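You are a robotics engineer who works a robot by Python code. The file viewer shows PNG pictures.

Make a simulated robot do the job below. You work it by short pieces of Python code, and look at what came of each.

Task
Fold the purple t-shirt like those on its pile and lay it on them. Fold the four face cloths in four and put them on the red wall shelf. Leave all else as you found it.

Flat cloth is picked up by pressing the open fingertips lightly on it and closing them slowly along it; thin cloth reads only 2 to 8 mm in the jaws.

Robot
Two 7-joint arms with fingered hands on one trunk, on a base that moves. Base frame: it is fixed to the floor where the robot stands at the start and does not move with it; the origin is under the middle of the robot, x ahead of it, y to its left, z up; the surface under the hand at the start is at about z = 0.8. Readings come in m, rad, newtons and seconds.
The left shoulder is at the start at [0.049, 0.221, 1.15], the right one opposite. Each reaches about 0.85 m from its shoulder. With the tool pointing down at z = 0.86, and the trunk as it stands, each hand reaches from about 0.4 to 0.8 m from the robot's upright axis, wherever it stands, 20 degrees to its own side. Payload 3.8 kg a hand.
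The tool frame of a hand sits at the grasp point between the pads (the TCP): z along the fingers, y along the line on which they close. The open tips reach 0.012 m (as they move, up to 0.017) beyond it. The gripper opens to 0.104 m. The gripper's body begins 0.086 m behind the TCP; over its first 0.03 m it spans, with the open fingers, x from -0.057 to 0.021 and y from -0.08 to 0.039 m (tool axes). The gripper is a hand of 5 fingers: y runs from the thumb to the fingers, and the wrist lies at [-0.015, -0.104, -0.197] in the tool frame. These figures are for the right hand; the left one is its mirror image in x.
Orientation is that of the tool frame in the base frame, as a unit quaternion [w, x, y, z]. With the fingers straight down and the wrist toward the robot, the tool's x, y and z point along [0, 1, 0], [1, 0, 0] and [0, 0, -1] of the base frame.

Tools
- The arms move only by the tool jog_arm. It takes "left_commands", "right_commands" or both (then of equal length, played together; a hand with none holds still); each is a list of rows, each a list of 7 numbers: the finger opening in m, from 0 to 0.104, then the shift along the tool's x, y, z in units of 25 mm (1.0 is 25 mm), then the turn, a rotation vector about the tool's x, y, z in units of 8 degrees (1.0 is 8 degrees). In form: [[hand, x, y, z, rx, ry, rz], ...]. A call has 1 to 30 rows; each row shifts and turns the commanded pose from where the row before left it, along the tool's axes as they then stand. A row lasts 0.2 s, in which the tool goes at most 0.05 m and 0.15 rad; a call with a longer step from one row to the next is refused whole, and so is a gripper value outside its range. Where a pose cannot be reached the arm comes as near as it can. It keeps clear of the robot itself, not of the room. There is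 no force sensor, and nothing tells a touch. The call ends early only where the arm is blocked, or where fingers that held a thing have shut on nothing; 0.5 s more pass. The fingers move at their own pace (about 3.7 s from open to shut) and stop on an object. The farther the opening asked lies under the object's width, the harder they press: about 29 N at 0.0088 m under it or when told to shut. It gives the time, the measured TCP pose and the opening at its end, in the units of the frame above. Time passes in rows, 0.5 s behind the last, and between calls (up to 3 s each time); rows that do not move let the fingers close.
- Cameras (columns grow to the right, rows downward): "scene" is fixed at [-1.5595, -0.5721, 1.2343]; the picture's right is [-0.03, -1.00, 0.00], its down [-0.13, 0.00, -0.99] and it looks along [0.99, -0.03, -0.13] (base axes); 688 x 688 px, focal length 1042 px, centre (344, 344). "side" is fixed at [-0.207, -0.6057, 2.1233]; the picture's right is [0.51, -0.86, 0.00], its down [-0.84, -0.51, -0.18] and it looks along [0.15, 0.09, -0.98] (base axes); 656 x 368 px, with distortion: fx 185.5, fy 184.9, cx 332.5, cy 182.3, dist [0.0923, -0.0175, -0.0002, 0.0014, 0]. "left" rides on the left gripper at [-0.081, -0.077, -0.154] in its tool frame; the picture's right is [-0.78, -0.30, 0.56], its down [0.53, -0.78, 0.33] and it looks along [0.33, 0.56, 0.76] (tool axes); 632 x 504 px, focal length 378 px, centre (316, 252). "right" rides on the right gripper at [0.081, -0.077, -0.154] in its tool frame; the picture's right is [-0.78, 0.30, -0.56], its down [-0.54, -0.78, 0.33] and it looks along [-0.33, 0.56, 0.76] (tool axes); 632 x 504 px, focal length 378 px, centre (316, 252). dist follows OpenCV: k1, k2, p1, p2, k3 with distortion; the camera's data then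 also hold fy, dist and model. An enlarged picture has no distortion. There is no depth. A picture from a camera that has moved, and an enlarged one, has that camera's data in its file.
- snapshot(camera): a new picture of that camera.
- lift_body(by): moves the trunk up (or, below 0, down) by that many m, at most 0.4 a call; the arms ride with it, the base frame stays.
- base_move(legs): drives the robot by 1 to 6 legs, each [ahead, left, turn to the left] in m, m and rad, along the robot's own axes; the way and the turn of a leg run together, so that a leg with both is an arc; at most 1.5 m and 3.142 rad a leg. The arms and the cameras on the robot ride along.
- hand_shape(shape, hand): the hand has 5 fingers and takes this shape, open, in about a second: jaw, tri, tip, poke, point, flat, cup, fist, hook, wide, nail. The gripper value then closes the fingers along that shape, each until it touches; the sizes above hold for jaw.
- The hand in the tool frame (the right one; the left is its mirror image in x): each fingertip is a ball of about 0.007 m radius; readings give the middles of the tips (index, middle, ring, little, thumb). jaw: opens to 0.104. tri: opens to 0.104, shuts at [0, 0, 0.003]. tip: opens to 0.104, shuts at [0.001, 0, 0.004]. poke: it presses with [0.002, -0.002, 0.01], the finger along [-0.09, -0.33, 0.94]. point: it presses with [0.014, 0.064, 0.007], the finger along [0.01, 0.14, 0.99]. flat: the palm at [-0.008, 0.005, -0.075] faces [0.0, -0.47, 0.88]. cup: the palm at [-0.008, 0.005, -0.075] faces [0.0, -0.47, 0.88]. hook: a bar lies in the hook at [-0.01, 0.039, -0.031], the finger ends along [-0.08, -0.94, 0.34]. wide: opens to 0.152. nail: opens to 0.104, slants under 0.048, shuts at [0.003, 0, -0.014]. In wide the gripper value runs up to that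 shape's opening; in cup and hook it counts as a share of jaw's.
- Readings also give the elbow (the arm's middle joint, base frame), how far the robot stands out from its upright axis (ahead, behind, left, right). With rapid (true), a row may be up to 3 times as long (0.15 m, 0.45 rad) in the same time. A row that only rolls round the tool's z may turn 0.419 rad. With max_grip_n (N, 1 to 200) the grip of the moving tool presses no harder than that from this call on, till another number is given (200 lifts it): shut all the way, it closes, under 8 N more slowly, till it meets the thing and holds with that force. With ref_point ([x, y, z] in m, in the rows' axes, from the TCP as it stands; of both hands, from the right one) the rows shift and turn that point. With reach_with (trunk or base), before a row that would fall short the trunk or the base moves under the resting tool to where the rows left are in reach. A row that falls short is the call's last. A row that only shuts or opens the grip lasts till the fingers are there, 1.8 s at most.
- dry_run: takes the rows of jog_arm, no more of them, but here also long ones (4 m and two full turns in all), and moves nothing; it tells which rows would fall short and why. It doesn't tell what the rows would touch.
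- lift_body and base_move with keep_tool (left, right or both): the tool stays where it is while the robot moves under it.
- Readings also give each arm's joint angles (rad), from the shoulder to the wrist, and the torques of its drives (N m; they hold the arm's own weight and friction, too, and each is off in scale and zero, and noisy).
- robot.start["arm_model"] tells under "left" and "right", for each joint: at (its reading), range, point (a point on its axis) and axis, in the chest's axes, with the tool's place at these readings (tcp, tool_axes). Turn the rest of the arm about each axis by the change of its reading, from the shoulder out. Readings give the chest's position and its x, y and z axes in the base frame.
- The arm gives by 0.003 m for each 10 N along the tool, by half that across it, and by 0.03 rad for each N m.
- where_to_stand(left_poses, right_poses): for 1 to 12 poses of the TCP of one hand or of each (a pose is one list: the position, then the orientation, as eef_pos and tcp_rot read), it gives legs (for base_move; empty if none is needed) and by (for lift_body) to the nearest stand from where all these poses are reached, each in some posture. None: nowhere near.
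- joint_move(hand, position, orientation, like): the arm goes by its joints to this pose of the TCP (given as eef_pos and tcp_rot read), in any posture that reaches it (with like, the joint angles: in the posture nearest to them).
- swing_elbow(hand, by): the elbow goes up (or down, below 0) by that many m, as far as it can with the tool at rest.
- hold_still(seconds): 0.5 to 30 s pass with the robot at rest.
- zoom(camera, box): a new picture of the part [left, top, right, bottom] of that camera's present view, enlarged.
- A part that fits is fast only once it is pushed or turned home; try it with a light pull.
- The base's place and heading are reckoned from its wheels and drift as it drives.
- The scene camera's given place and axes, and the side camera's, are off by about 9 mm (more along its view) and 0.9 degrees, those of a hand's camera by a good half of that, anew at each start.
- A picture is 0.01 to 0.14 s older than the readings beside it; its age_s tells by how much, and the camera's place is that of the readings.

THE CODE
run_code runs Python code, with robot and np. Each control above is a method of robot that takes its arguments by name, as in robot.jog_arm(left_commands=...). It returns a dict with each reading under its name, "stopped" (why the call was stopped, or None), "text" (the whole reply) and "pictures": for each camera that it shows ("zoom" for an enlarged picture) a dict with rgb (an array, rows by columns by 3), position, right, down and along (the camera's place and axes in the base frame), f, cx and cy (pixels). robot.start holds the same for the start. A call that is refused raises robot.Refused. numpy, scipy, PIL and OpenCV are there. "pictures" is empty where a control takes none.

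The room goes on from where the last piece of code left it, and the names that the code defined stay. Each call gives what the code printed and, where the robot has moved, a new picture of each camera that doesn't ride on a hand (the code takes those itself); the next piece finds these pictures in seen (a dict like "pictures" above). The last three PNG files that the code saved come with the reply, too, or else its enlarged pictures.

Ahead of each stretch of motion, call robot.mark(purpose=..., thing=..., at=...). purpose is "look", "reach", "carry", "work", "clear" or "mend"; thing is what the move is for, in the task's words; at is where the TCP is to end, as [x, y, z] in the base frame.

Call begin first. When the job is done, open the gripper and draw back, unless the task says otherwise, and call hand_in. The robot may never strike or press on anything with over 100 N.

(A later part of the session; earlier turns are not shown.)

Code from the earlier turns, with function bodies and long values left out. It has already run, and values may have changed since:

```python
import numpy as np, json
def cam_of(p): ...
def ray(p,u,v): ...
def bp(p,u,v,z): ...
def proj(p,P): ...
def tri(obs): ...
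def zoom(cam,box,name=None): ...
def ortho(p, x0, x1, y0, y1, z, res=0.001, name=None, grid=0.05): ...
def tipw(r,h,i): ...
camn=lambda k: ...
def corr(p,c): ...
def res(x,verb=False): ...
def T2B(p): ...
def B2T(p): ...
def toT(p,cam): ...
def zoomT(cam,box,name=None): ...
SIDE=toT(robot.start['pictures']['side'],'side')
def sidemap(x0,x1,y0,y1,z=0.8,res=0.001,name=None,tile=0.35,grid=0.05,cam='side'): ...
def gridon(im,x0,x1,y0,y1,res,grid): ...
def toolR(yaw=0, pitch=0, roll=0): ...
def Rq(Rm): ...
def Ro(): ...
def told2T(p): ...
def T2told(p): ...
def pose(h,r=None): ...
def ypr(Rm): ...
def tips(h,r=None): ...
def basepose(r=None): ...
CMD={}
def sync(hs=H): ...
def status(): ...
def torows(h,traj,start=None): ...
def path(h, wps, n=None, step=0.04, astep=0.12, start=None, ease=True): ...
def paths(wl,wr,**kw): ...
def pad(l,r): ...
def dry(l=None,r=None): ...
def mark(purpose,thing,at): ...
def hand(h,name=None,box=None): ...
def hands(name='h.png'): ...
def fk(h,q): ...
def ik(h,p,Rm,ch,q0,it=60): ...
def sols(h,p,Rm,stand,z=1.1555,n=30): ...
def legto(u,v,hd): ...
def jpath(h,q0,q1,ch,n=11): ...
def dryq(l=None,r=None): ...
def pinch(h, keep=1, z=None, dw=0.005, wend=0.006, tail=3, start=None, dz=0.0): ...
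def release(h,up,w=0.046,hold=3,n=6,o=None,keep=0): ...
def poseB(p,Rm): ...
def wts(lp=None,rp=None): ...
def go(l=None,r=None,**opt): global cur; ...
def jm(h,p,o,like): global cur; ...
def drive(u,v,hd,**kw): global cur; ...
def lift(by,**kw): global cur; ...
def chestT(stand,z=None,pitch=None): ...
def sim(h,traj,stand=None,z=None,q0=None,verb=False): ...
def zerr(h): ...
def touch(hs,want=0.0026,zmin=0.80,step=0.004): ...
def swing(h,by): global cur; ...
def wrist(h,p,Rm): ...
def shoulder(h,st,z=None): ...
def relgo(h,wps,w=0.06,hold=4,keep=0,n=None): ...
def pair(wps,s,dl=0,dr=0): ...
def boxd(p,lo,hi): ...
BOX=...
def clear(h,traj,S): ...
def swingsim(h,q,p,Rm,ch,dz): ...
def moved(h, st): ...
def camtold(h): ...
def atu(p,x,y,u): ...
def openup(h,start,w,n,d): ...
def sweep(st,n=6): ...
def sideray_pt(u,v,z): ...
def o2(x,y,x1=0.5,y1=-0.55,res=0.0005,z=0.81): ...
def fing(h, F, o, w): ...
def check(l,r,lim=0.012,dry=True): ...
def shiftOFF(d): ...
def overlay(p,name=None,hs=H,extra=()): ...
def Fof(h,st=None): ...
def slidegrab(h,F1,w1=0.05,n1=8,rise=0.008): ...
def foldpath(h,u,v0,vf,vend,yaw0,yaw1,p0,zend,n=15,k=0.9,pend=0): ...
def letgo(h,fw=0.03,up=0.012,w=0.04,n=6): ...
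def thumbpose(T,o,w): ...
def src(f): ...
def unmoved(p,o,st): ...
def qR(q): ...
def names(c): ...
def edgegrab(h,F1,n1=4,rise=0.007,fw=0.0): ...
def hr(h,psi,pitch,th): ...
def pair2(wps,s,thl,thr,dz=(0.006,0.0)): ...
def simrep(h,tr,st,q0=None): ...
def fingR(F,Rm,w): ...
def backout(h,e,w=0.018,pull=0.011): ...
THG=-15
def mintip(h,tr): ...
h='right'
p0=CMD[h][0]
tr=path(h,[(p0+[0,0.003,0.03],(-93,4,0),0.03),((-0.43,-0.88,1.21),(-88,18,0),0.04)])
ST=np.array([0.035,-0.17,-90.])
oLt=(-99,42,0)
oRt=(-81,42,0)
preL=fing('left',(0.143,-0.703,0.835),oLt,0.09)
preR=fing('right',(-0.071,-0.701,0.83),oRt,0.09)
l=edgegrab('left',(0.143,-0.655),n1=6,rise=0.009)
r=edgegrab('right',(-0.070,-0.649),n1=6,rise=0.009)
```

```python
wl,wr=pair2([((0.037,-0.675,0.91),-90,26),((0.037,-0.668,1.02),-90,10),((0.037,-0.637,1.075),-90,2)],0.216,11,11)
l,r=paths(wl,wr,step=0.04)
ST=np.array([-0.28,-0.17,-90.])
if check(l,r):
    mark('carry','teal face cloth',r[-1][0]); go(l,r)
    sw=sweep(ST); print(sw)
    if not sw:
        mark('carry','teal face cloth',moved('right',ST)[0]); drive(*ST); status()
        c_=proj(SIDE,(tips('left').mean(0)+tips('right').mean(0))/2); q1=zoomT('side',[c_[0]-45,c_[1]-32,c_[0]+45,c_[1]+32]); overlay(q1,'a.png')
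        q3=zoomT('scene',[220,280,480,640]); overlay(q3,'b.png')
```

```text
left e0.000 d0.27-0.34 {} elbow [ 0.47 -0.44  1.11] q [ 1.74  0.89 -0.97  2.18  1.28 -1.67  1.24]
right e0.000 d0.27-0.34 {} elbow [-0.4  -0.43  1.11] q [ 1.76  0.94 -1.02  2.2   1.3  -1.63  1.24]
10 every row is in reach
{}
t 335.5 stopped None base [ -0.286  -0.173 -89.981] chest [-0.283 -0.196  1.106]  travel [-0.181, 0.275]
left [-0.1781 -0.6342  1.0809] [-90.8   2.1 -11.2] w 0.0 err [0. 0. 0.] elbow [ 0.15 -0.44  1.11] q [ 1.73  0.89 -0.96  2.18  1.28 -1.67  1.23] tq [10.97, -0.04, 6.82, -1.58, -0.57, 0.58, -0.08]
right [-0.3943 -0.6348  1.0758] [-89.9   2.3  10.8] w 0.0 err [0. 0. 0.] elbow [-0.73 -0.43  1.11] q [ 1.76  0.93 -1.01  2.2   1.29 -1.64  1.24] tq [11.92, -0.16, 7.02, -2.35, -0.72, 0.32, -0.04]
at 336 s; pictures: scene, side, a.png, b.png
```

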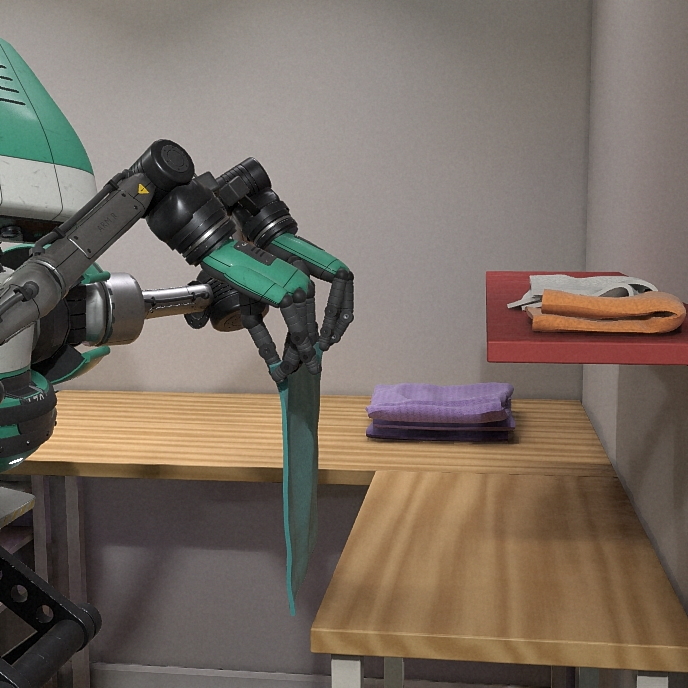

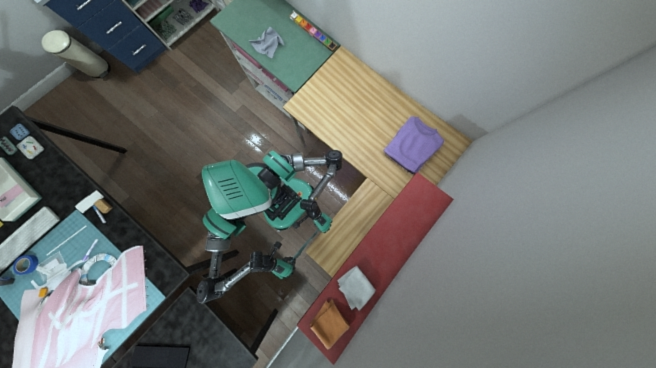

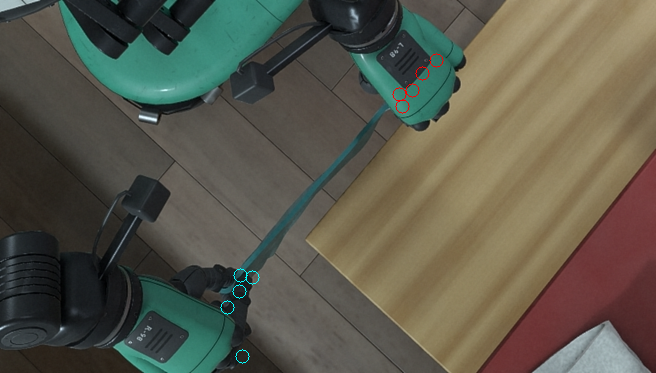

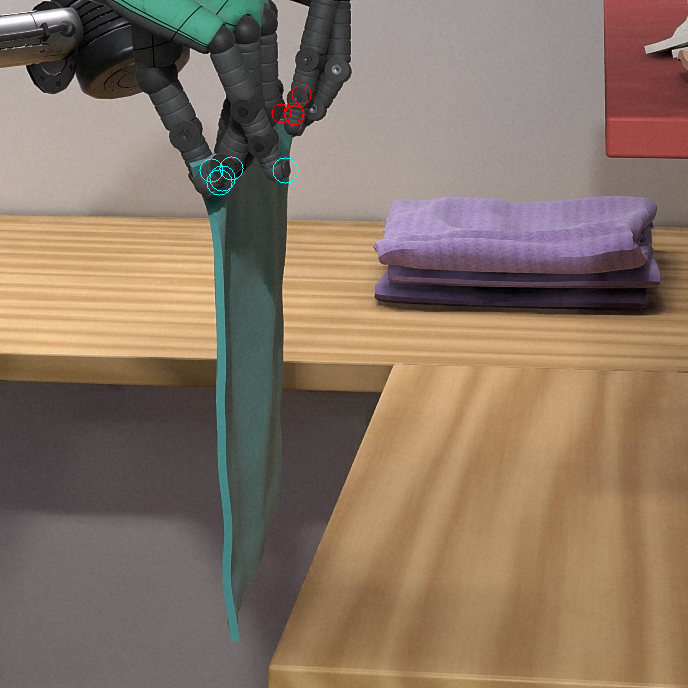

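```python
uc=-0.279
wl,wr=pair2([((uc,-0.637,1.0),-90,2),((uc,-0.75,0.918),-90,12),((uc,-0.888,0.868),-90,20)],0.216,11,11)
l,r=paths(wl,wr,step=0.034)
if check(l,r):
    mark('work','teal face cloth',r[-1][0]); go(l,r); status()
    sidemap(-0.48,-0.08,-0.92,-0.6,z=0.80,res=0.0007,name='a.png'); q3=zoomT('scene',[300,420,600,680],'b.png')
```

```text
left e0.000 d0.31-0.50 {} elbow [ 0.09 -0.47  1.02] q [ 1.4   0.66 -1.28  1.49  0.56 -0.82  1.09]
right e0.000 d0.31-0.50 {} elbow [-0.66 -0.48  1.02] q [ 1.43  0.63 -1.34  1.47  0.54 -0.81  1.16]
15 every row is in reach
t 341.0 stopped None base [ -0.286  -0.173 -89.981] chest [-0.285 -0.196  1.106]  travel [-0.181, 0.275]
left [-0.1722 -0.8882  0.8748] [-93.7  20.4 -10. ] w 0.0 err [-1.2 -0.2  0.8] elbow [ 0.09 -0.47  1.01] q [ 1.37  0.64 -1.24  1.48  0.55 -0.83  1.06] tq [16.51, 1.03, 8.35, 2.08, -0.63, 0.64, -0.04]
right [-0.388  -0.8868  0.8675] [-86.2  20.5  10.3] w 0.0 err [-1.   1.2 -0.5] elbow [-0.66 -0.47  1.01] q [ 1.4   0.63 -1.29  1.48  0.53 -0.82  1.13] tq [16.59, 0.34, 8.81, 1.77, -0.69, 0.6, -0.02]
at 341 s; pictures: scene, side, a.png, b.png
```

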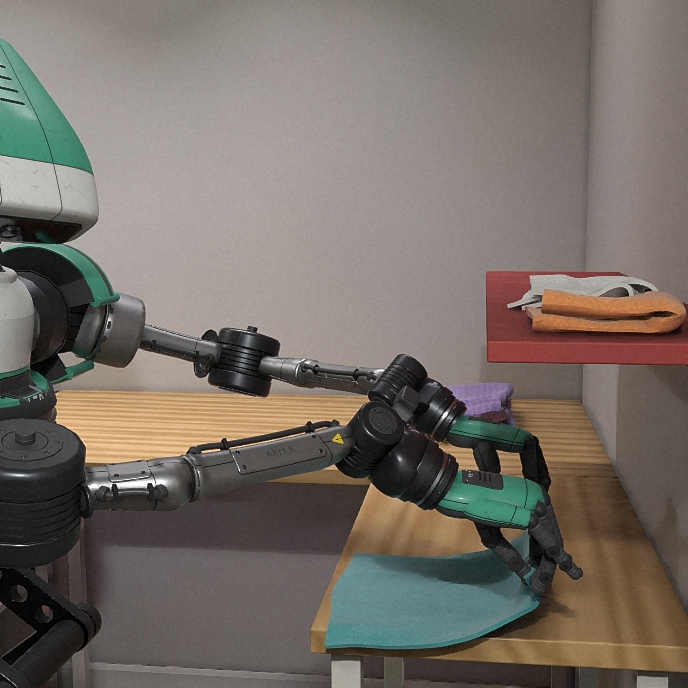

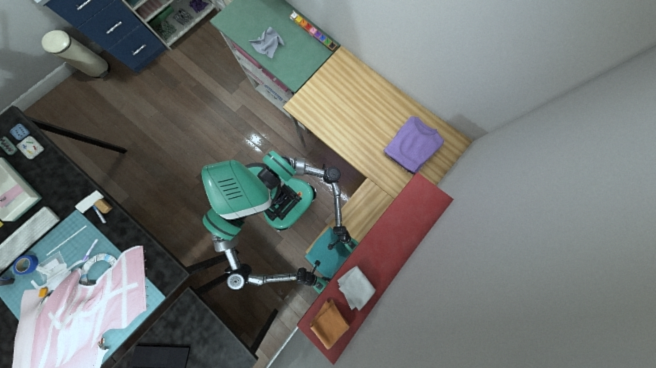

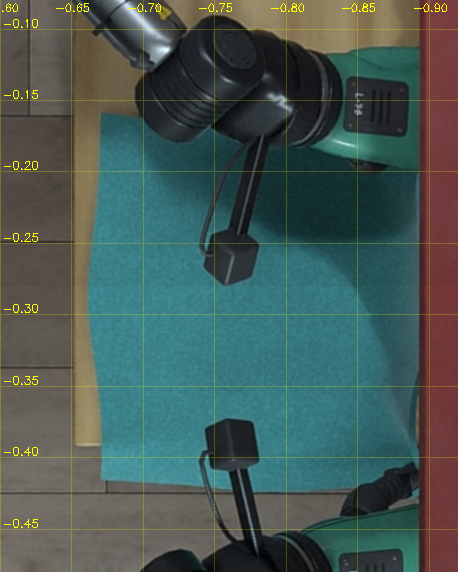

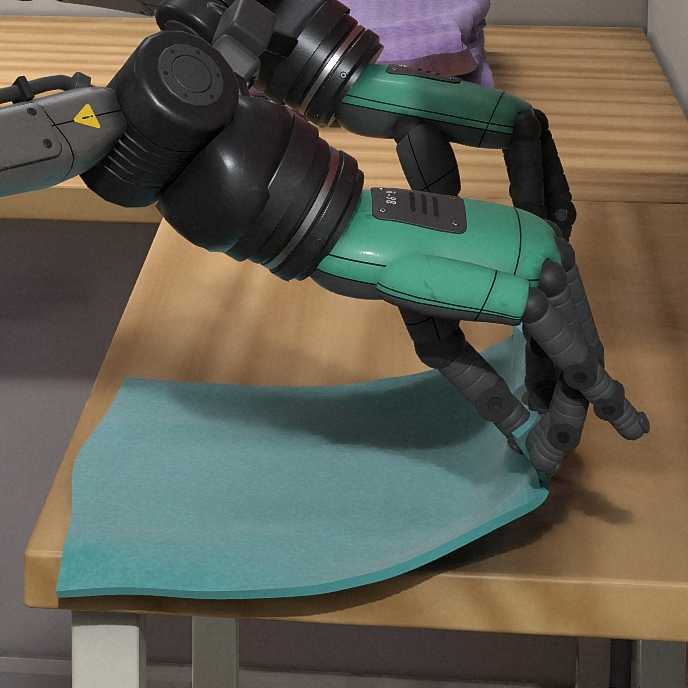

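```python
uc=-0.279
wl,wr=pair2([((uc,-0.85,0.893),-90,25),((uc,-0.80,0.905),-90,33),((uc,-0.75,0.889),-90,42),((uc,-0.72,0.857),-90,50),((uc,-0.706,0.826),-90,55)],0.216,11,11)
l,r=paths(wl,wr,step=0.028)
if check(l,r):
    mark('work','teal face cloth',r[-1][0]); go(l,r); status()
    sidemap(-0.48,-0.08,-0.88,-0.58,z=0.805,res=0.0006,name='a.png'); q3=zoomT('scene',[270,480,510,680],'b.png')
```

```text
left e0.000 d0.33-0.48 {('wing', 'palm'): 0.038} elbow [ 0.16 -0.34  0.94] q [ 0.74  0.98 -1.28  2.13 -0.96 -1.02  1.95]
right e0.000 d0.34-0.49 {('wing', 'palm'): 0.037} elbow [-0.73 -0.35  0.94] q [ 0.81  0.94 -1.38  2.1  -0.96 -1.07  1.96]
12 every row is in reach
t 344.1 stopped None base [ -0.286  -0.173 -89.981] chest [-0.285 -0.197  1.106]  travel [-0.181, 0.275]
left [-0.172  -0.7061  0.8322] [-98.9  55.7  -6.2] w 0.0 err [-1.  -0.1  0.2] elbow [ 0.16 -0.34  0.94] q [ 0.78  0.97 -1.32  2.12 -0.96 -1.04  1.96] tq [7.96, 2.87, 6.02, 4.22, -1.03, -0.32, -0.05]
right [-0.3878 -0.7053  0.8253] [-80.8  55.4   6.3] w 0.0 err [-0.8  0.7 -0.7] elbow [-0.73 -0.36  0.95] q [ 0.85  0.95 -1.41  2.1  -0.95 -1.08  1.97] tq [9.06, 2.84, 6.71, 4.01, -0.9, -0.4, -0.11]
at 344 s; pictures: scene, side, a.png, b.png
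```

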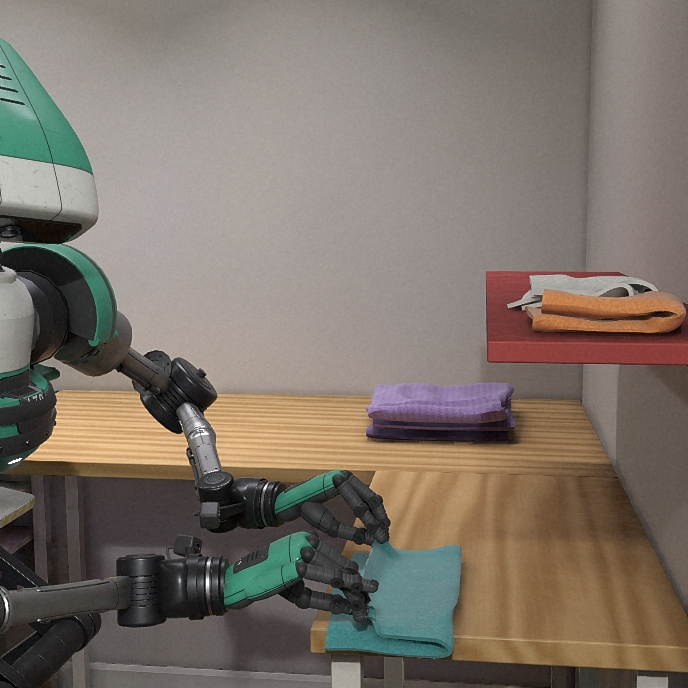

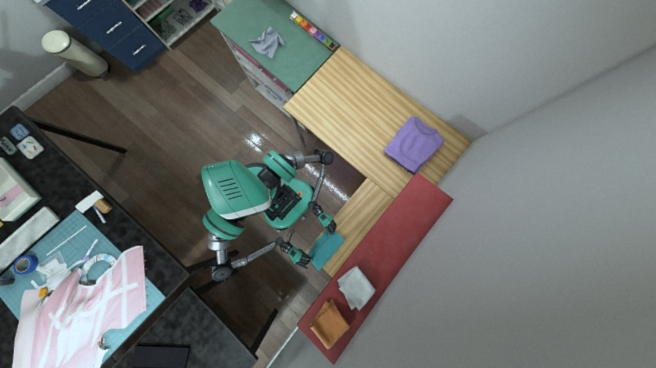

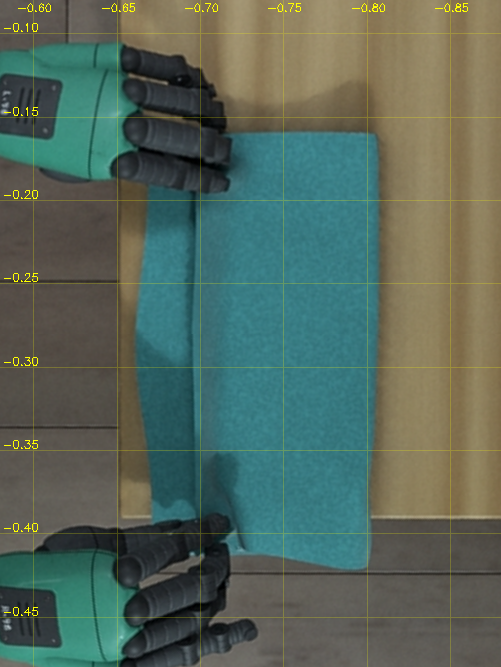

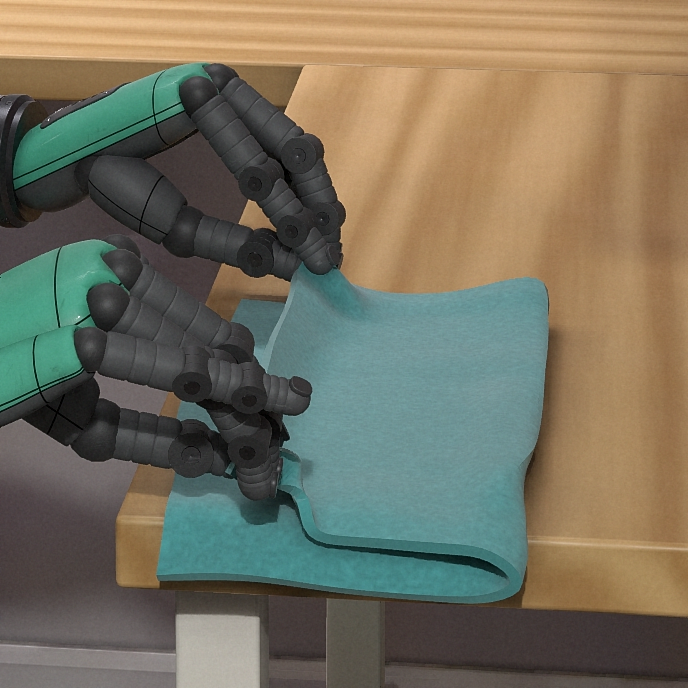

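```python
def backout(h,e,w=0.018,pull=0.003):
    p0,R0,_=CMD[h]; e=np.array(e,float)
    return [(p0+e*pull+[0,0,-0.001],R0,0.0),(p0+e*(pull+0.001)+[0,0,0.001],R0,w),(p0+e*(pull+0.002)+[0,0,0.004],R0,w),(p0+e*(pull+0.006)+[0,0,0.005],R0,w),(p0+e*(pull+0.017)+[0,0,0.006],R0,w),(p0+e*(pull+0.032)+[0,0,0.011],R0,w)]
l=backout('left',(0,1,0)); r=backout('right',(0,1,0))
l+=path('left',[((-0.15,-0.668,0.872),hr('left',-90,48,20),0.02)],start=l[-1],n=3)
r+=path('right',[((-0.392,-0.672,0.868),hr('right',-78,42,7),0.04)],start=r[-1],n=3)
if check(l,r):
    mark('clear','teal face cloth',r[-1][0]); go(l,r); status()
    sidemap(-0.48,-0.08,-0.88,-0.58,z=0.805,res=0.0006,name='a.png'); q3=zoomT('scene',[270,480,510,680],'b.png')
```

```text
left e0.000 d0.29-0.35 {('wing', 'palm'): 0.038} elbow [ 0.21 -0.31  1.01] q [ 0.79  1.27 -1.26  2.36 -0.78 -0.86  2.07]
right e0.000 d0.29-0.36 {('wing', 'palm'): 0.037} elbow [-0.77 -0.34  1.  ] q [ 0.98  1.18 -1.35  2.38 -0.45 -0.89  1.69]
9 every row is in reach
t 346.6 stopped None base [ -0.286  -0.173 -89.981] chest [-0.285 -0.196  1.106]  travel [-0.181, 0.275]
left [-0.1512 -0.6678  0.8718] [-105.    49.6  -12.9] w 0.0205 err [-1.2  0.2 -0.2] elbow [ 0.21 -0.31  1.01] q [ 0.78  1.26 -1.25  2.36 -0.78 -0.86  2.05] tq [6.98, 5.67, 6.14, 3.88, -0.89, -0.3, -0.08]
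right [-0.3929 -0.6707  0.8678] [-73.3  42.1   5.3] w 0.0394 err [-0.9  1.3 -0.2] elbow [-0.77 -0.34  1.  ] q [ 0.97  1.18 -1.34  2.38 -0.44 -0.88  1.69] tq [8.35, 4.36, 6.98, 3.47, -0.96, -0.01, -0.02]
at 347 s; pictures: scene, side, a.png, b.png
```

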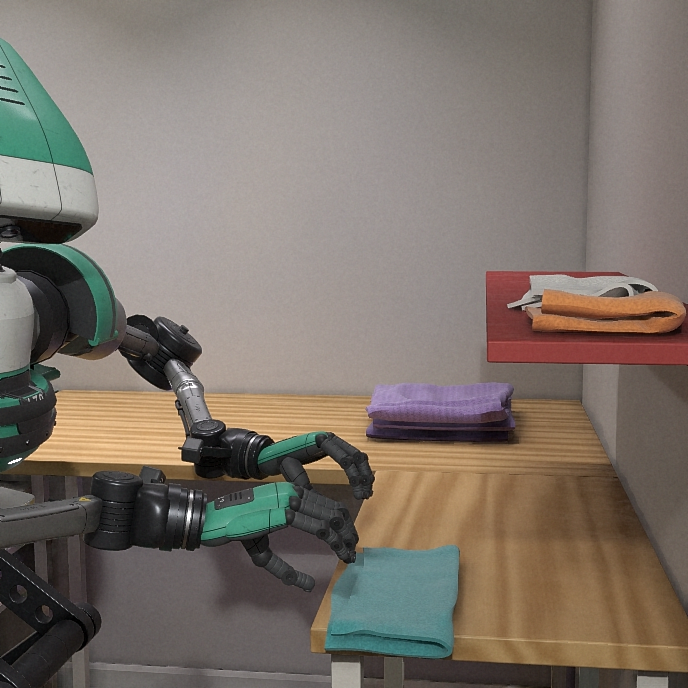

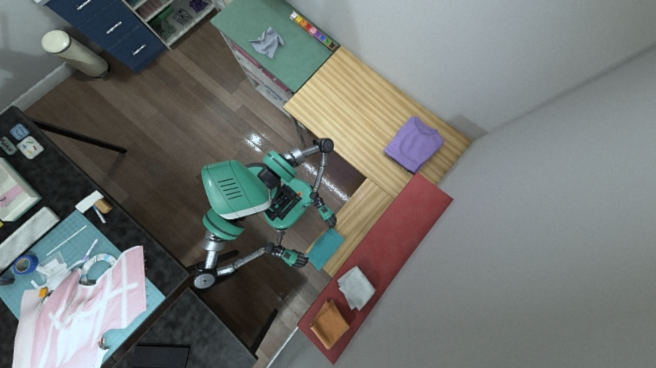

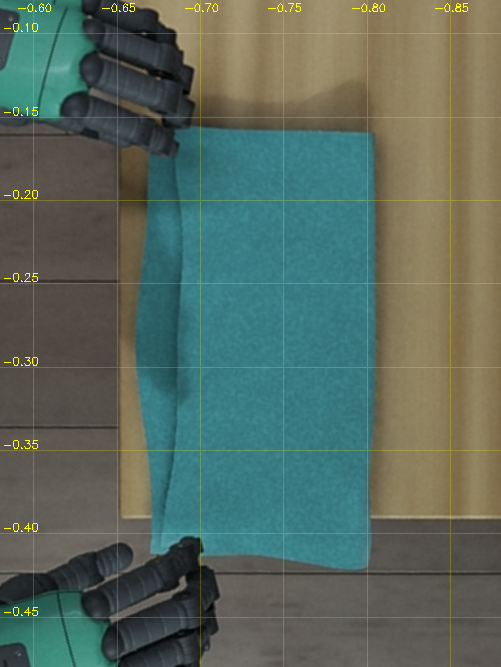

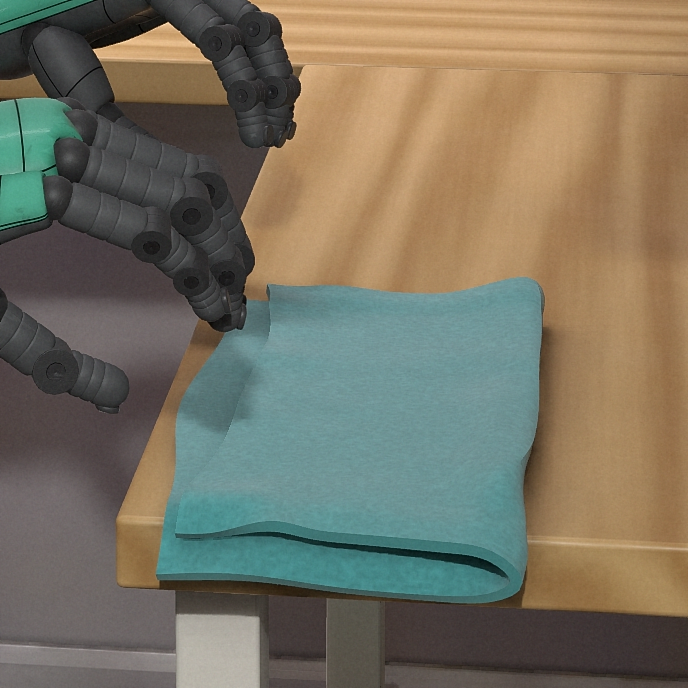

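```python
Rg2=hr('right',0,58,THG)
def thumbR(T,Rm,w): return (np.array(T,float)+Rm@np.array([0,0.0075+w/2,-0.003]),Rm,w)
VG=-0.737
gpre=thumbR((-0.44,VG,0.762),Rg2,0.06)
r=path('right',[((-0.42,-0.705,0.875),(-42,16,0),0.06),((-0.44,-0.735,0.845),hr('right',-6,28,THG*0.7),0.06),gpre])
T_=mintip('right',r); print(np.c_[T_[:,3],T_[:,0]].round(3))
if check(None,r):
    mark('reach','teal face cloth',gpre[0]); go(None,r); status()
    c_=proj(SIDE,tips('right').mean(0)); q1=zoomT('side',[c_[0]-30,c_[1]-22,c_[0]+30,c_[1]+22]); overlay(q1,'a.png')
    pr=hand('right'); overlay(pr,'c.png',extra=[(-0.392,-0.654,0.797),(-0.392,-0.654,0.768),(-0.392,-0.75,0.768)])
```

```text
[[-0.401 -0.648  0.842 -0.38  -0.702  0.891]
 [-0.405 -0.65   0.845 -0.381 -0.704  0.891]
 [-0.41  -0.653  0.847 -0.381 -0.707  0.891]
 [-0.416 -0.656  0.85  -0.382 -0.71   0.89 ]
 [-0.422 -0.66   0.852 -0.383 -0.714  0.889]
 [-0.429 -0.665  0.855 -0.385 -0.717  0.888]
 [-0.435 -0.671  0.857 -0.386 -0.72   0.886]
 [-0.442 -0.677  0.86  -0.388 -0.723  0.883]
 [-0.449 -0.684  0.861 -0.389 -0.726  0.882]
 [-0.455 -0.694  0.857 -0.393 -0.729  0.881]
 [-0.461 -0.705  0.85  -0.396 -0.732  0.877]
 [-0.467 -0.716  0.842 -0.4   -0.735  0.872]
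 [-0.471 -0.725  0.834 -0.403 -0.736  0.865]
 [-0.472 -0.731  0.826 -0.405 -0.734  0.859]
 [-0.47  -0.733  0.816 -0.405 -0.733  0.855]
 [-0.466 -0.734  0.805 -0.405 -0.733  0.85 ]
 [-0.461 -0.735  0.795 -0.405 -0.733  0.845]
 [-0.456 -0.736  0.785 -0.403 -0.733  0.839]
 [-0.45  -0.736  0.776 -0.402 -0.732  0.833]
 [-0.445 -0.737  0.768 -0.4   -0.732  0.828]
 [-0.44  -0.737  0.762 -0.398 -0.731  0.824]]
right e0.000 d0.29-0.56 {} elbow [-0.63 -0.38  0.87] q [ 0.65  0.48 -0.31  1.08  2.26 -1.35 -1.85]
21 every row is in reach
t 351.2 stopped None base [ -0.286  -0.173 -89.981] chest [-0.285 -0.197  1.105]  travel [-0.181, 0.275]
left [-0.1508 -0.6682  0.8721] [-105.    49.8  -12.9] w 0.0205 err [-0.8 -0.2  0.1] elbow [ 0.21 -0.31  1.01] q [ 0.78  1.26 -1.24  2.36 -0.77 -0.86  2.05] tq [7.26, 4.96, 5.72, 3.47, -0.91, -0.21, 0.01]
right [-0.4234 -0.7356  0.7944] [-13.   58.9  -7.9] w 0.0589 err [-0.8  0.6 -0.9] elbow [-0.68 -0.39  0.91] q [ 0.78  0.68 -0.74  1.09  2.68 -1.23 -2.02] tq [12.81, 4.65, 6.25, 3.75, 1.11, -0.29, 0.01]
at 351 s; pictures: scene, side, a.png, c.png
```

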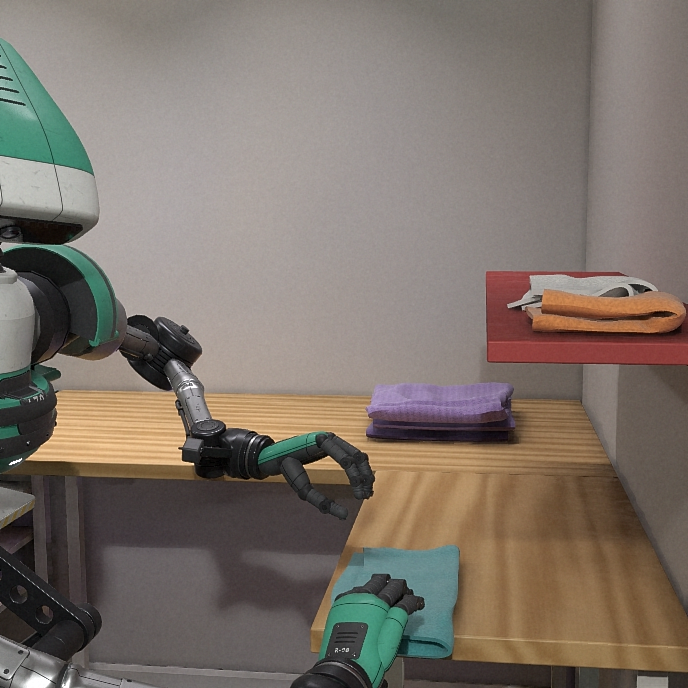

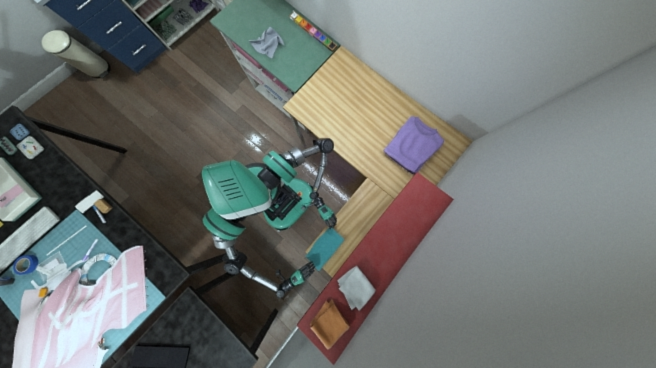

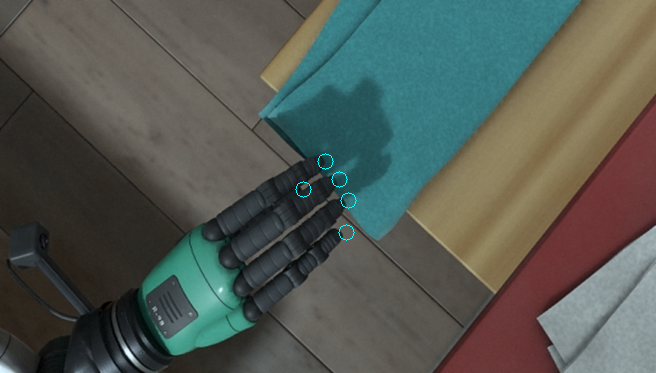

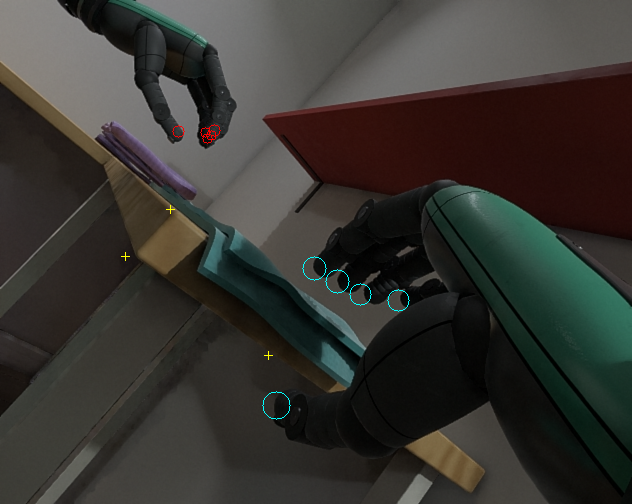

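```python
VG=-0.739
r=path('right',[thumbR((-0.398,VG,0.761),Rg2,0.06)],n=4)
ws=np.arange(0.055,0.0,-0.005)
for w in ws:
    s_=(0.06-w)/0.055; z_=0.761+(0.807-0.761)*s_; u_=-0.398+0.001*s_+0.006*np.clip((z_-0.797)/0.01,0,1)
    r.append(thumbR((u_,VG,z_),Rg2,w)[:2]+(w if w>=0.013 else 0.0,))
r+=[r[-1]]*2
T_=mintip('right',r); print(np.c_[T_[:,3],T_[:,0]].round(3))
if check(None,r):
    mark('reach','teal face cloth',r[-1][0]); go(None,r); status()
    pr=hand('right','a.png',[160,170,460,420]); q3=zoomT('scene',[270,500,490,688],'b.png')
```

```text
[[-0.432 -0.737  0.761 -0.39  -0.732  0.824]
 [-0.419 -0.738  0.761 -0.377 -0.732  0.823]
 [-0.407 -0.739  0.761 -0.365 -0.733  0.823]
 [-0.398 -0.739  0.761 -0.356 -0.733  0.823]
 [-0.398 -0.739  0.765 -0.359 -0.733  0.823]
 [-0.398 -0.739  0.769 -0.362 -0.733  0.823]
 [-0.398 -0.739  0.773 -0.364 -0.733  0.823]
 [-0.398 -0.739  0.777 -0.367 -0.733  0.823]
 [-0.398 -0.739  0.781 -0.369 -0.733  0.823]
 [-0.398 -0.739  0.786 -0.372 -0.733  0.822]
 [-0.398 -0.739  0.79  -0.374 -0.733  0.822]
 [-0.398 -0.739  0.794 -0.377 -0.733  0.822]
 [-0.396 -0.739  0.798 -0.378 -0.733  0.822]
 [-0.391 -0.739  0.807 -0.381 -0.733  0.818]
 [-0.39  -0.739  0.809 -0.38  -0.733  0.82 ]
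 [-0.39  -0.739  0.809 -0.38  -0.733  0.82 ]
 [-0.39  -0.739  0.809 -0.38  -0.733  0.82 ]]
right e0.000 d0.54-0.56 {('wing', 'palm'): 0.037} elbow [-0.62 -0.37  0.86] q [ 0.62  0.42 -0.27  1.2   2.17 -1.29 -1.76]
17 every row is in reach
t 355.0 stopped None base [ -0.286  -0.173 -89.981] chest [-0.285 -0.196  1.106]  travel [-0.181, 0.275]
left [-0.1509 -0.668   0.8724] [-105.    49.8  -12.9] w 0.0205 err [-0.9  0.   0.4] elbow [ 0.21 -0.31  1.01] q [ 0.78  1.26 -1.24  2.36 -0.77 -0.86  2.05] tq [7.29, 5.2, 6.34, 3.85, -0.86, -0.25, -0.07]
right [-0.3895 -0.7382  0.8172] [-13.   58.9  -7.9] w 0.0 err [-1.4  0.   0.2] elbow [-0.66 -0.38  0.89] q [ 0.71  0.59 -0.55  1.2   2.47 -1.17 -1.88] tq [13.19, 4.31, 5.84, 4.95, 1.06, -0.21, -0.04]
at 355 s; pictures: scene, side, a.png, b.png
```

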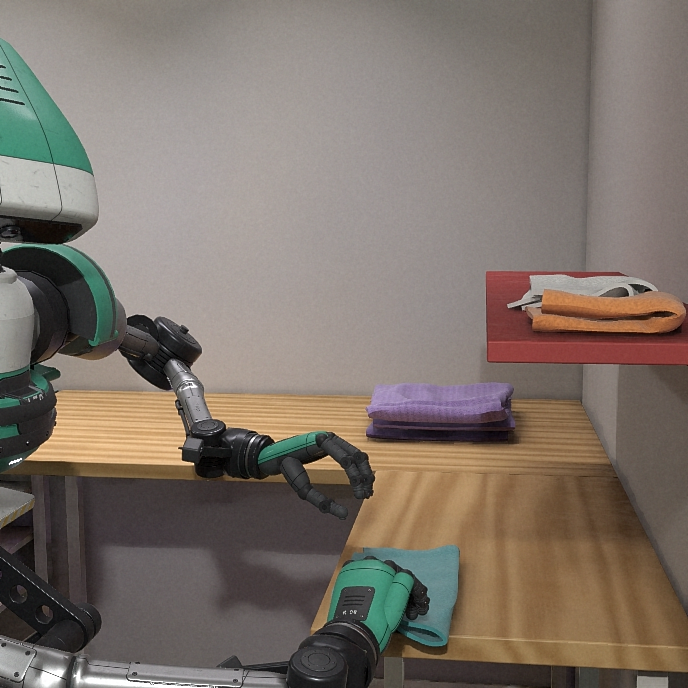

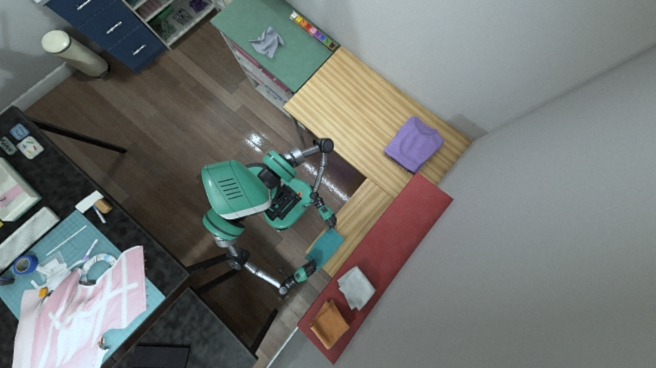

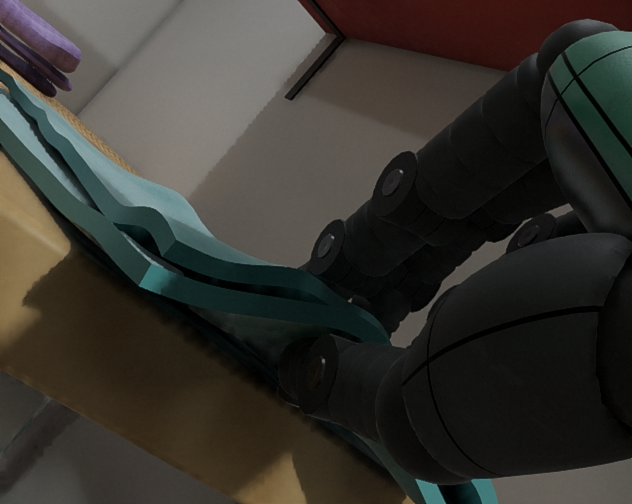

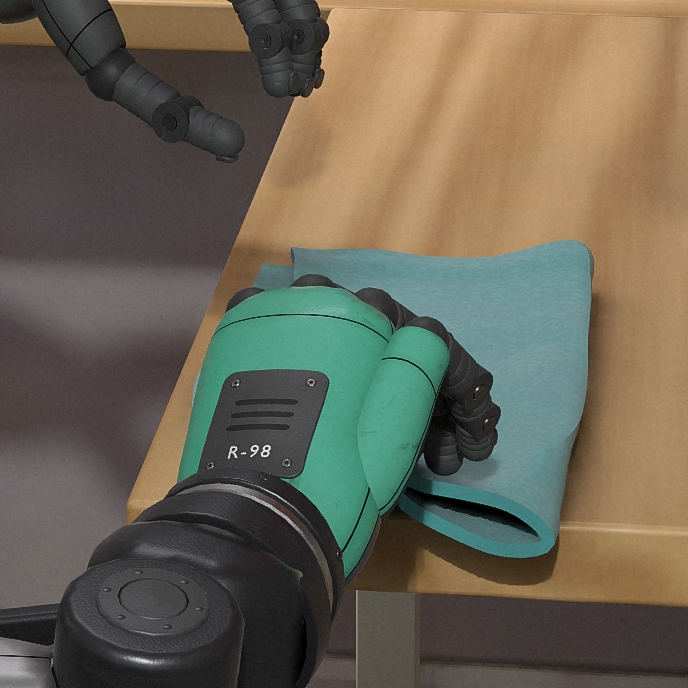

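```python
r=path('right',[((-0.362,-0.732,0.91),hr('right',0,32,THG),None),((-0.335,-0.72,1.05),hr('right',-15,12,THG),None),((-0.385,-0.705,1.18),hr('right',-55,8,THG),None),((-0.456,-0.692,1.275),hr('right',-90,6,THG),None)],step=0.04)
ST=np.array([0.07,-0.262,-90.])
if check(None,r):
    mark('carry','teal face cloth',r[-1][0]); go(None,r)
    sw=sweep(ST); print(sw)
    if not sw:
        mark('carry','teal face cloth',moved('right',ST)[0]); drive(*ST); status()
        q3=zoomT('scene',[340,100,640,450]); overlay(q3,'a.png'); pr=hand('right','b.png')
        c_=proj(SIDE,np.array([-0.1,-0.79,1.2])); q1=zoomT('side',[c_[0]-45,c_[1]-30,c_[0]+45,c_[1]+30]); overlay(q1,'c.png')
```

```text
right e0.000 d0.42-0.54 {} elbow [-0.65 -0.43  1.27] q [ 2.5   0.61 -1.44  1.49  1.39 -1.84  0.69]
24 every row is in reach
{}
t 363.4 stopped None base [  0.079  -0.257 -89.752] chest [ 0.079 -0.283  1.106]  travel [-0.181, 0.275]
left [ 0.2159 -0.7541  0.8723] [-104.7   49.8  -12.9] w 0.0205 err [0. 0. 0.] elbow [ 0.57 -0.39  1.01] q [ 0.78  1.26 -1.25  2.36 -0.77 -0.86  2.05] tq [7.16, 5.64, 6.15, 3.68, -0.85, -0.3, -0.08]
right [-0.0908 -0.7788  1.2745] [-91.5   6.3 -14.9] w 0.0 err [0. 0. 0.] elbow [-0.28 -0.52  1.26] q [ 2.43  0.61 -1.34  1.49  1.33 -1.89  0.68] tq [12.49, -1.14, 6.22, -2.8, -0.67, 0.48, -0.01]
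at 364 s; pictures: scene, side, a.png, b.png, c.png
```

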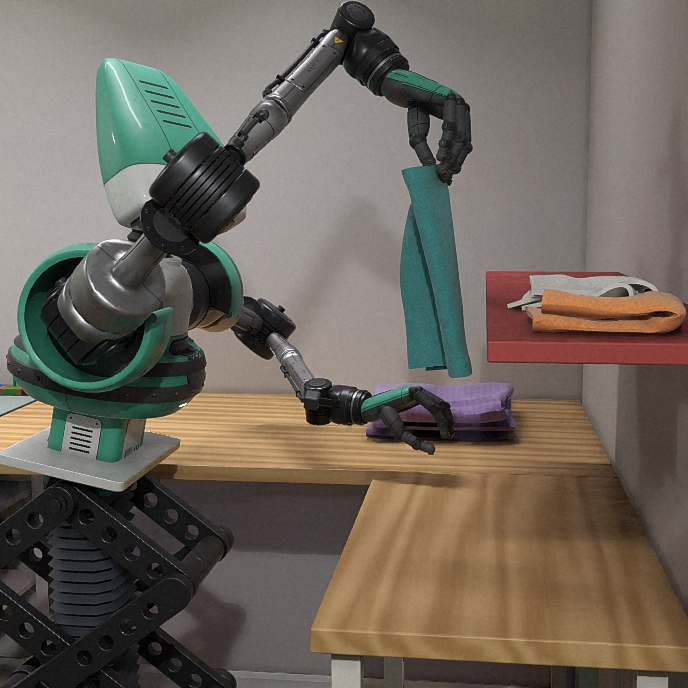

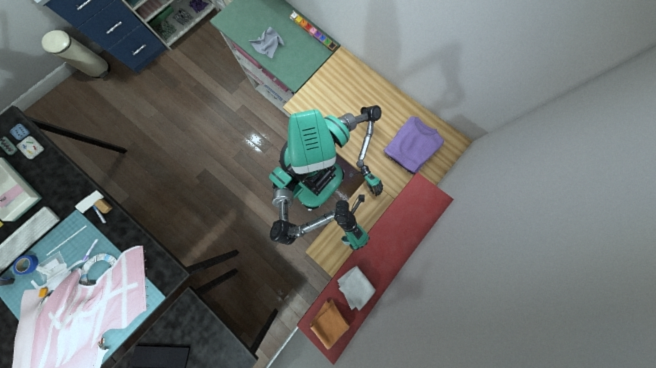

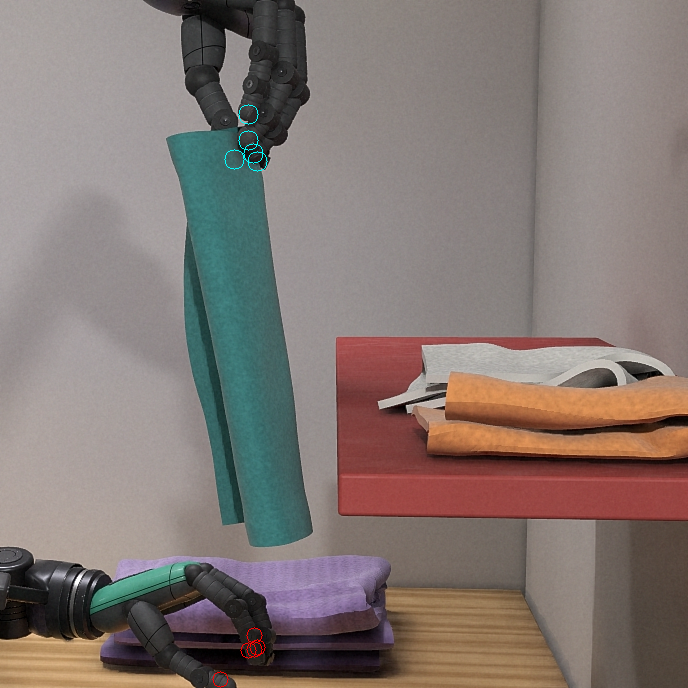

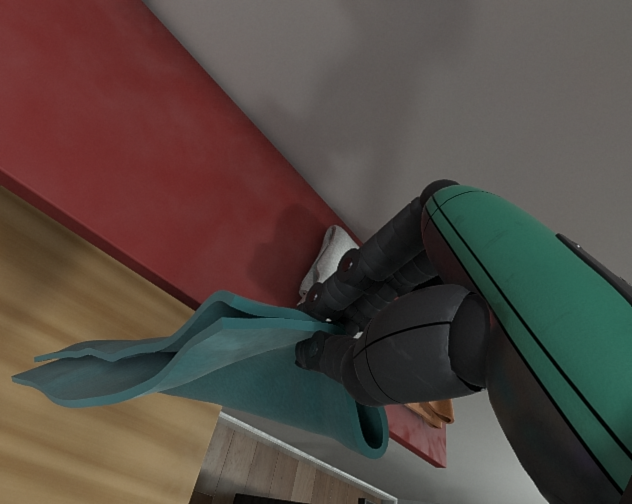

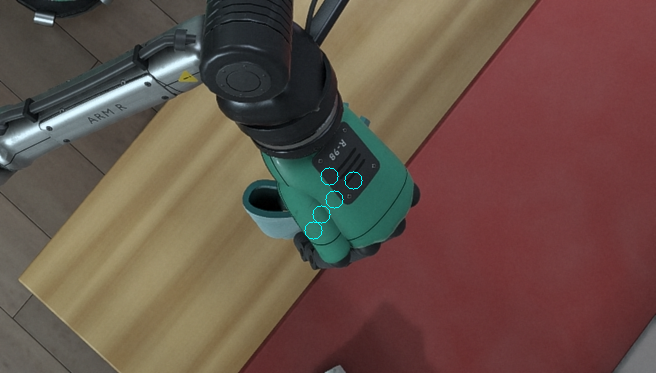

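```python
US=-0.093
r=path('right',[((US,-0.885,1.272),hr('right',-90,10,THG),None),((US,-0.95,1.27),hr('right',-90,19,THG),None),((US,-1.003,1.275),hr('right',-90,30,THG),None)],n=12)
if check(None,r):
    mark('carry','teal face cloth',r[-1][0]); go(None,r); status()
    pl=hand('right','a.png'); q3=zoomT('scene',[430,140,688,400],'b.png'); sidemap(-0.27,0.08,-1.07,-0.77,z=1.135,res=0.0006,name='c.png')
```

```text
right e0.000 d0.50-0.58 {} elbow [-0.21 -0.57  1.24] q [ 2.3   0.35 -1.55  0.94  0.98 -1.19  0.61]
12 every row is in reach
t 369.9 stopped None base [  0.079  -0.257 -89.752] chest [ 0.079 -0.283  1.106]  travel [-0.181, 0.275]
left [ 0.2165 -0.7542  0.8722] [-104.7   49.8  -12.9] w 0.0205 err [ 0.5 -0.1 -0.1] elbow [ 0.57 -0.39  1.01] q [ 0.78  1.26 -1.25  2.36 -0.77 -0.86  2.05] tq [7.14, 4.92, 6.19, 3.48, -0.87, -0.2, -0.04]
right [-0.0934 -1.003   1.2763] [-97.5  31.  -13. ] w 0.0 err [-0.4 -0.   1.3] elbow [-0.22 -0.57  1.24] q [ 2.27  0.36 -1.49  0.95  0.93 -1.22  0.6 ] tq [17.76, -0.18, 6.2, -1.61, -0.67, 0.84, -0.07]
at 370 s; pictures: scene, side, a.png, b.png, c.png
```

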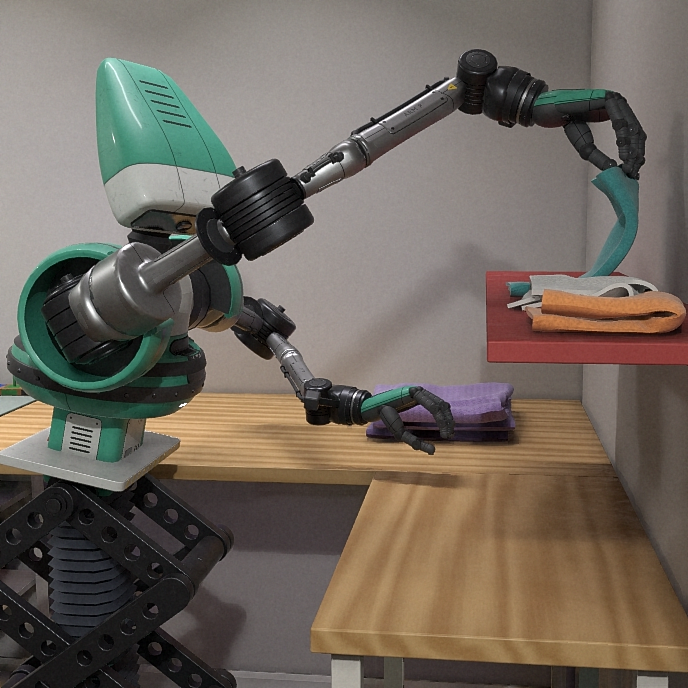

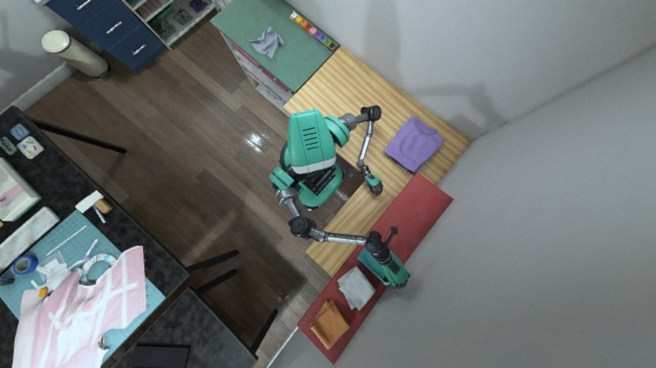

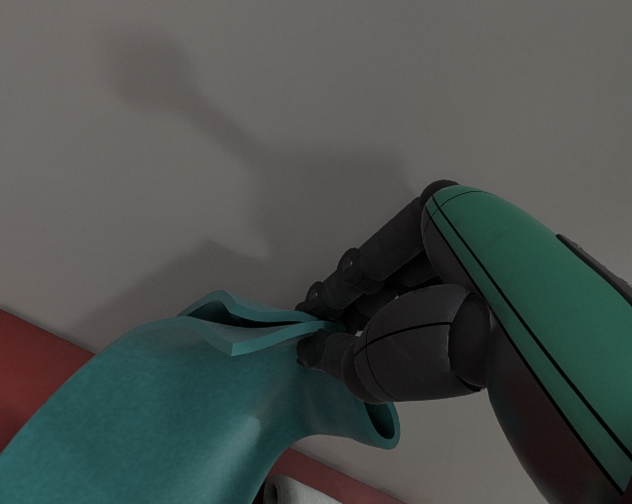

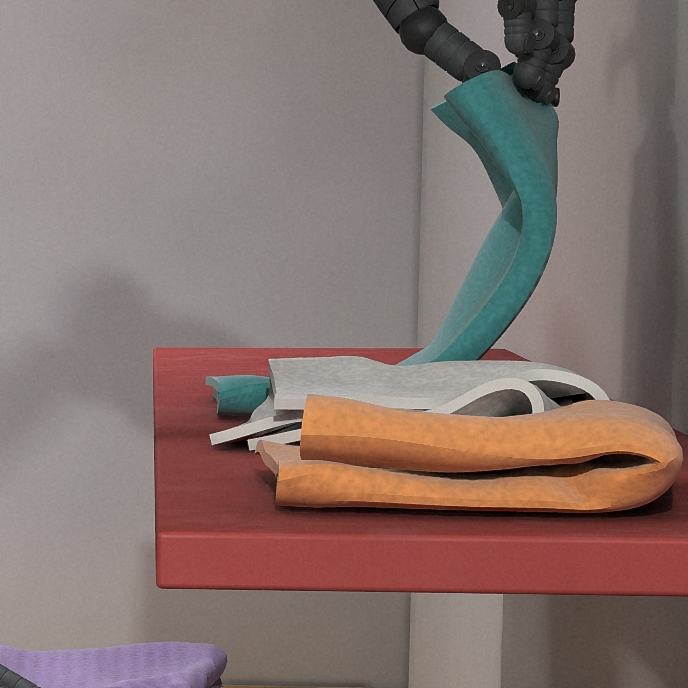

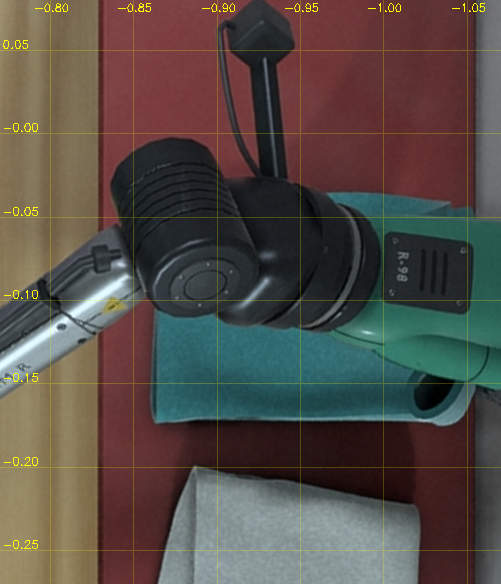

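```python
r=path('right',[((US-0.002,-0.975,1.252),hr('right',-90,37,THG),None),((US-0.003,-0.93,1.228),hr('right',-90,45,THG),None),((US-0.003,-0.90,1.197),hr('right',-90,52,THG),None),((US-0.003,-0.889,1.172),hr('right',-90,55,THG),None)],n=10)
if check(None,r):
    mark('work','teal face cloth',r[-1][0]); go(None,r); status()
    pr=hand('right','a.png'); q3=zoomT('scene',[450,200,650,350],'b.png'); sidemap(-0.27,0.08,-1.07,-0.77,z=1.14,res=0.0006,name='c.png')
```

```text
right e0.000 d0.37-0.57 {} elbow [-0.35 -0.52  1.16] q [ 2.09  0.89 -1.62  2.06  0.24 -1.38  1.35]
10 every row is in reach
t 373.1 stopped None base [  0.079  -0.257 -89.752] chest [ 0.079 -0.283  1.107]  travel [-0.181, 0.275]
left [ 0.2164 -0.7543  0.8722] [-104.7   49.8  -12.9] w 0.0205 err [ 0.4 -0.2 -0.1] elbow [ 0.57 -0.39  1.01] q [ 0.78  1.26 -1.25  2.36 -0.78 -0.86  2.05] tq [7.41, 5.68, 6.35, 3.75, -0.88, -0.25, -0.08]
right [-0.0962 -0.8897  1.1726] [-102.2   55.7   -8.4] w 0.0 err [-0.2 -0.7  0.6] elbow [-0.35 -0.52  1.17] q [ 2.14  0.9  -1.67  2.06  0.26 -1.38  1.37] tq [12.65, -2.04, 8.38, -2.61, -1.16, 0.12, 0.01]
at 373 s; pictures: scene, side, a.png, b.png, c.png
```

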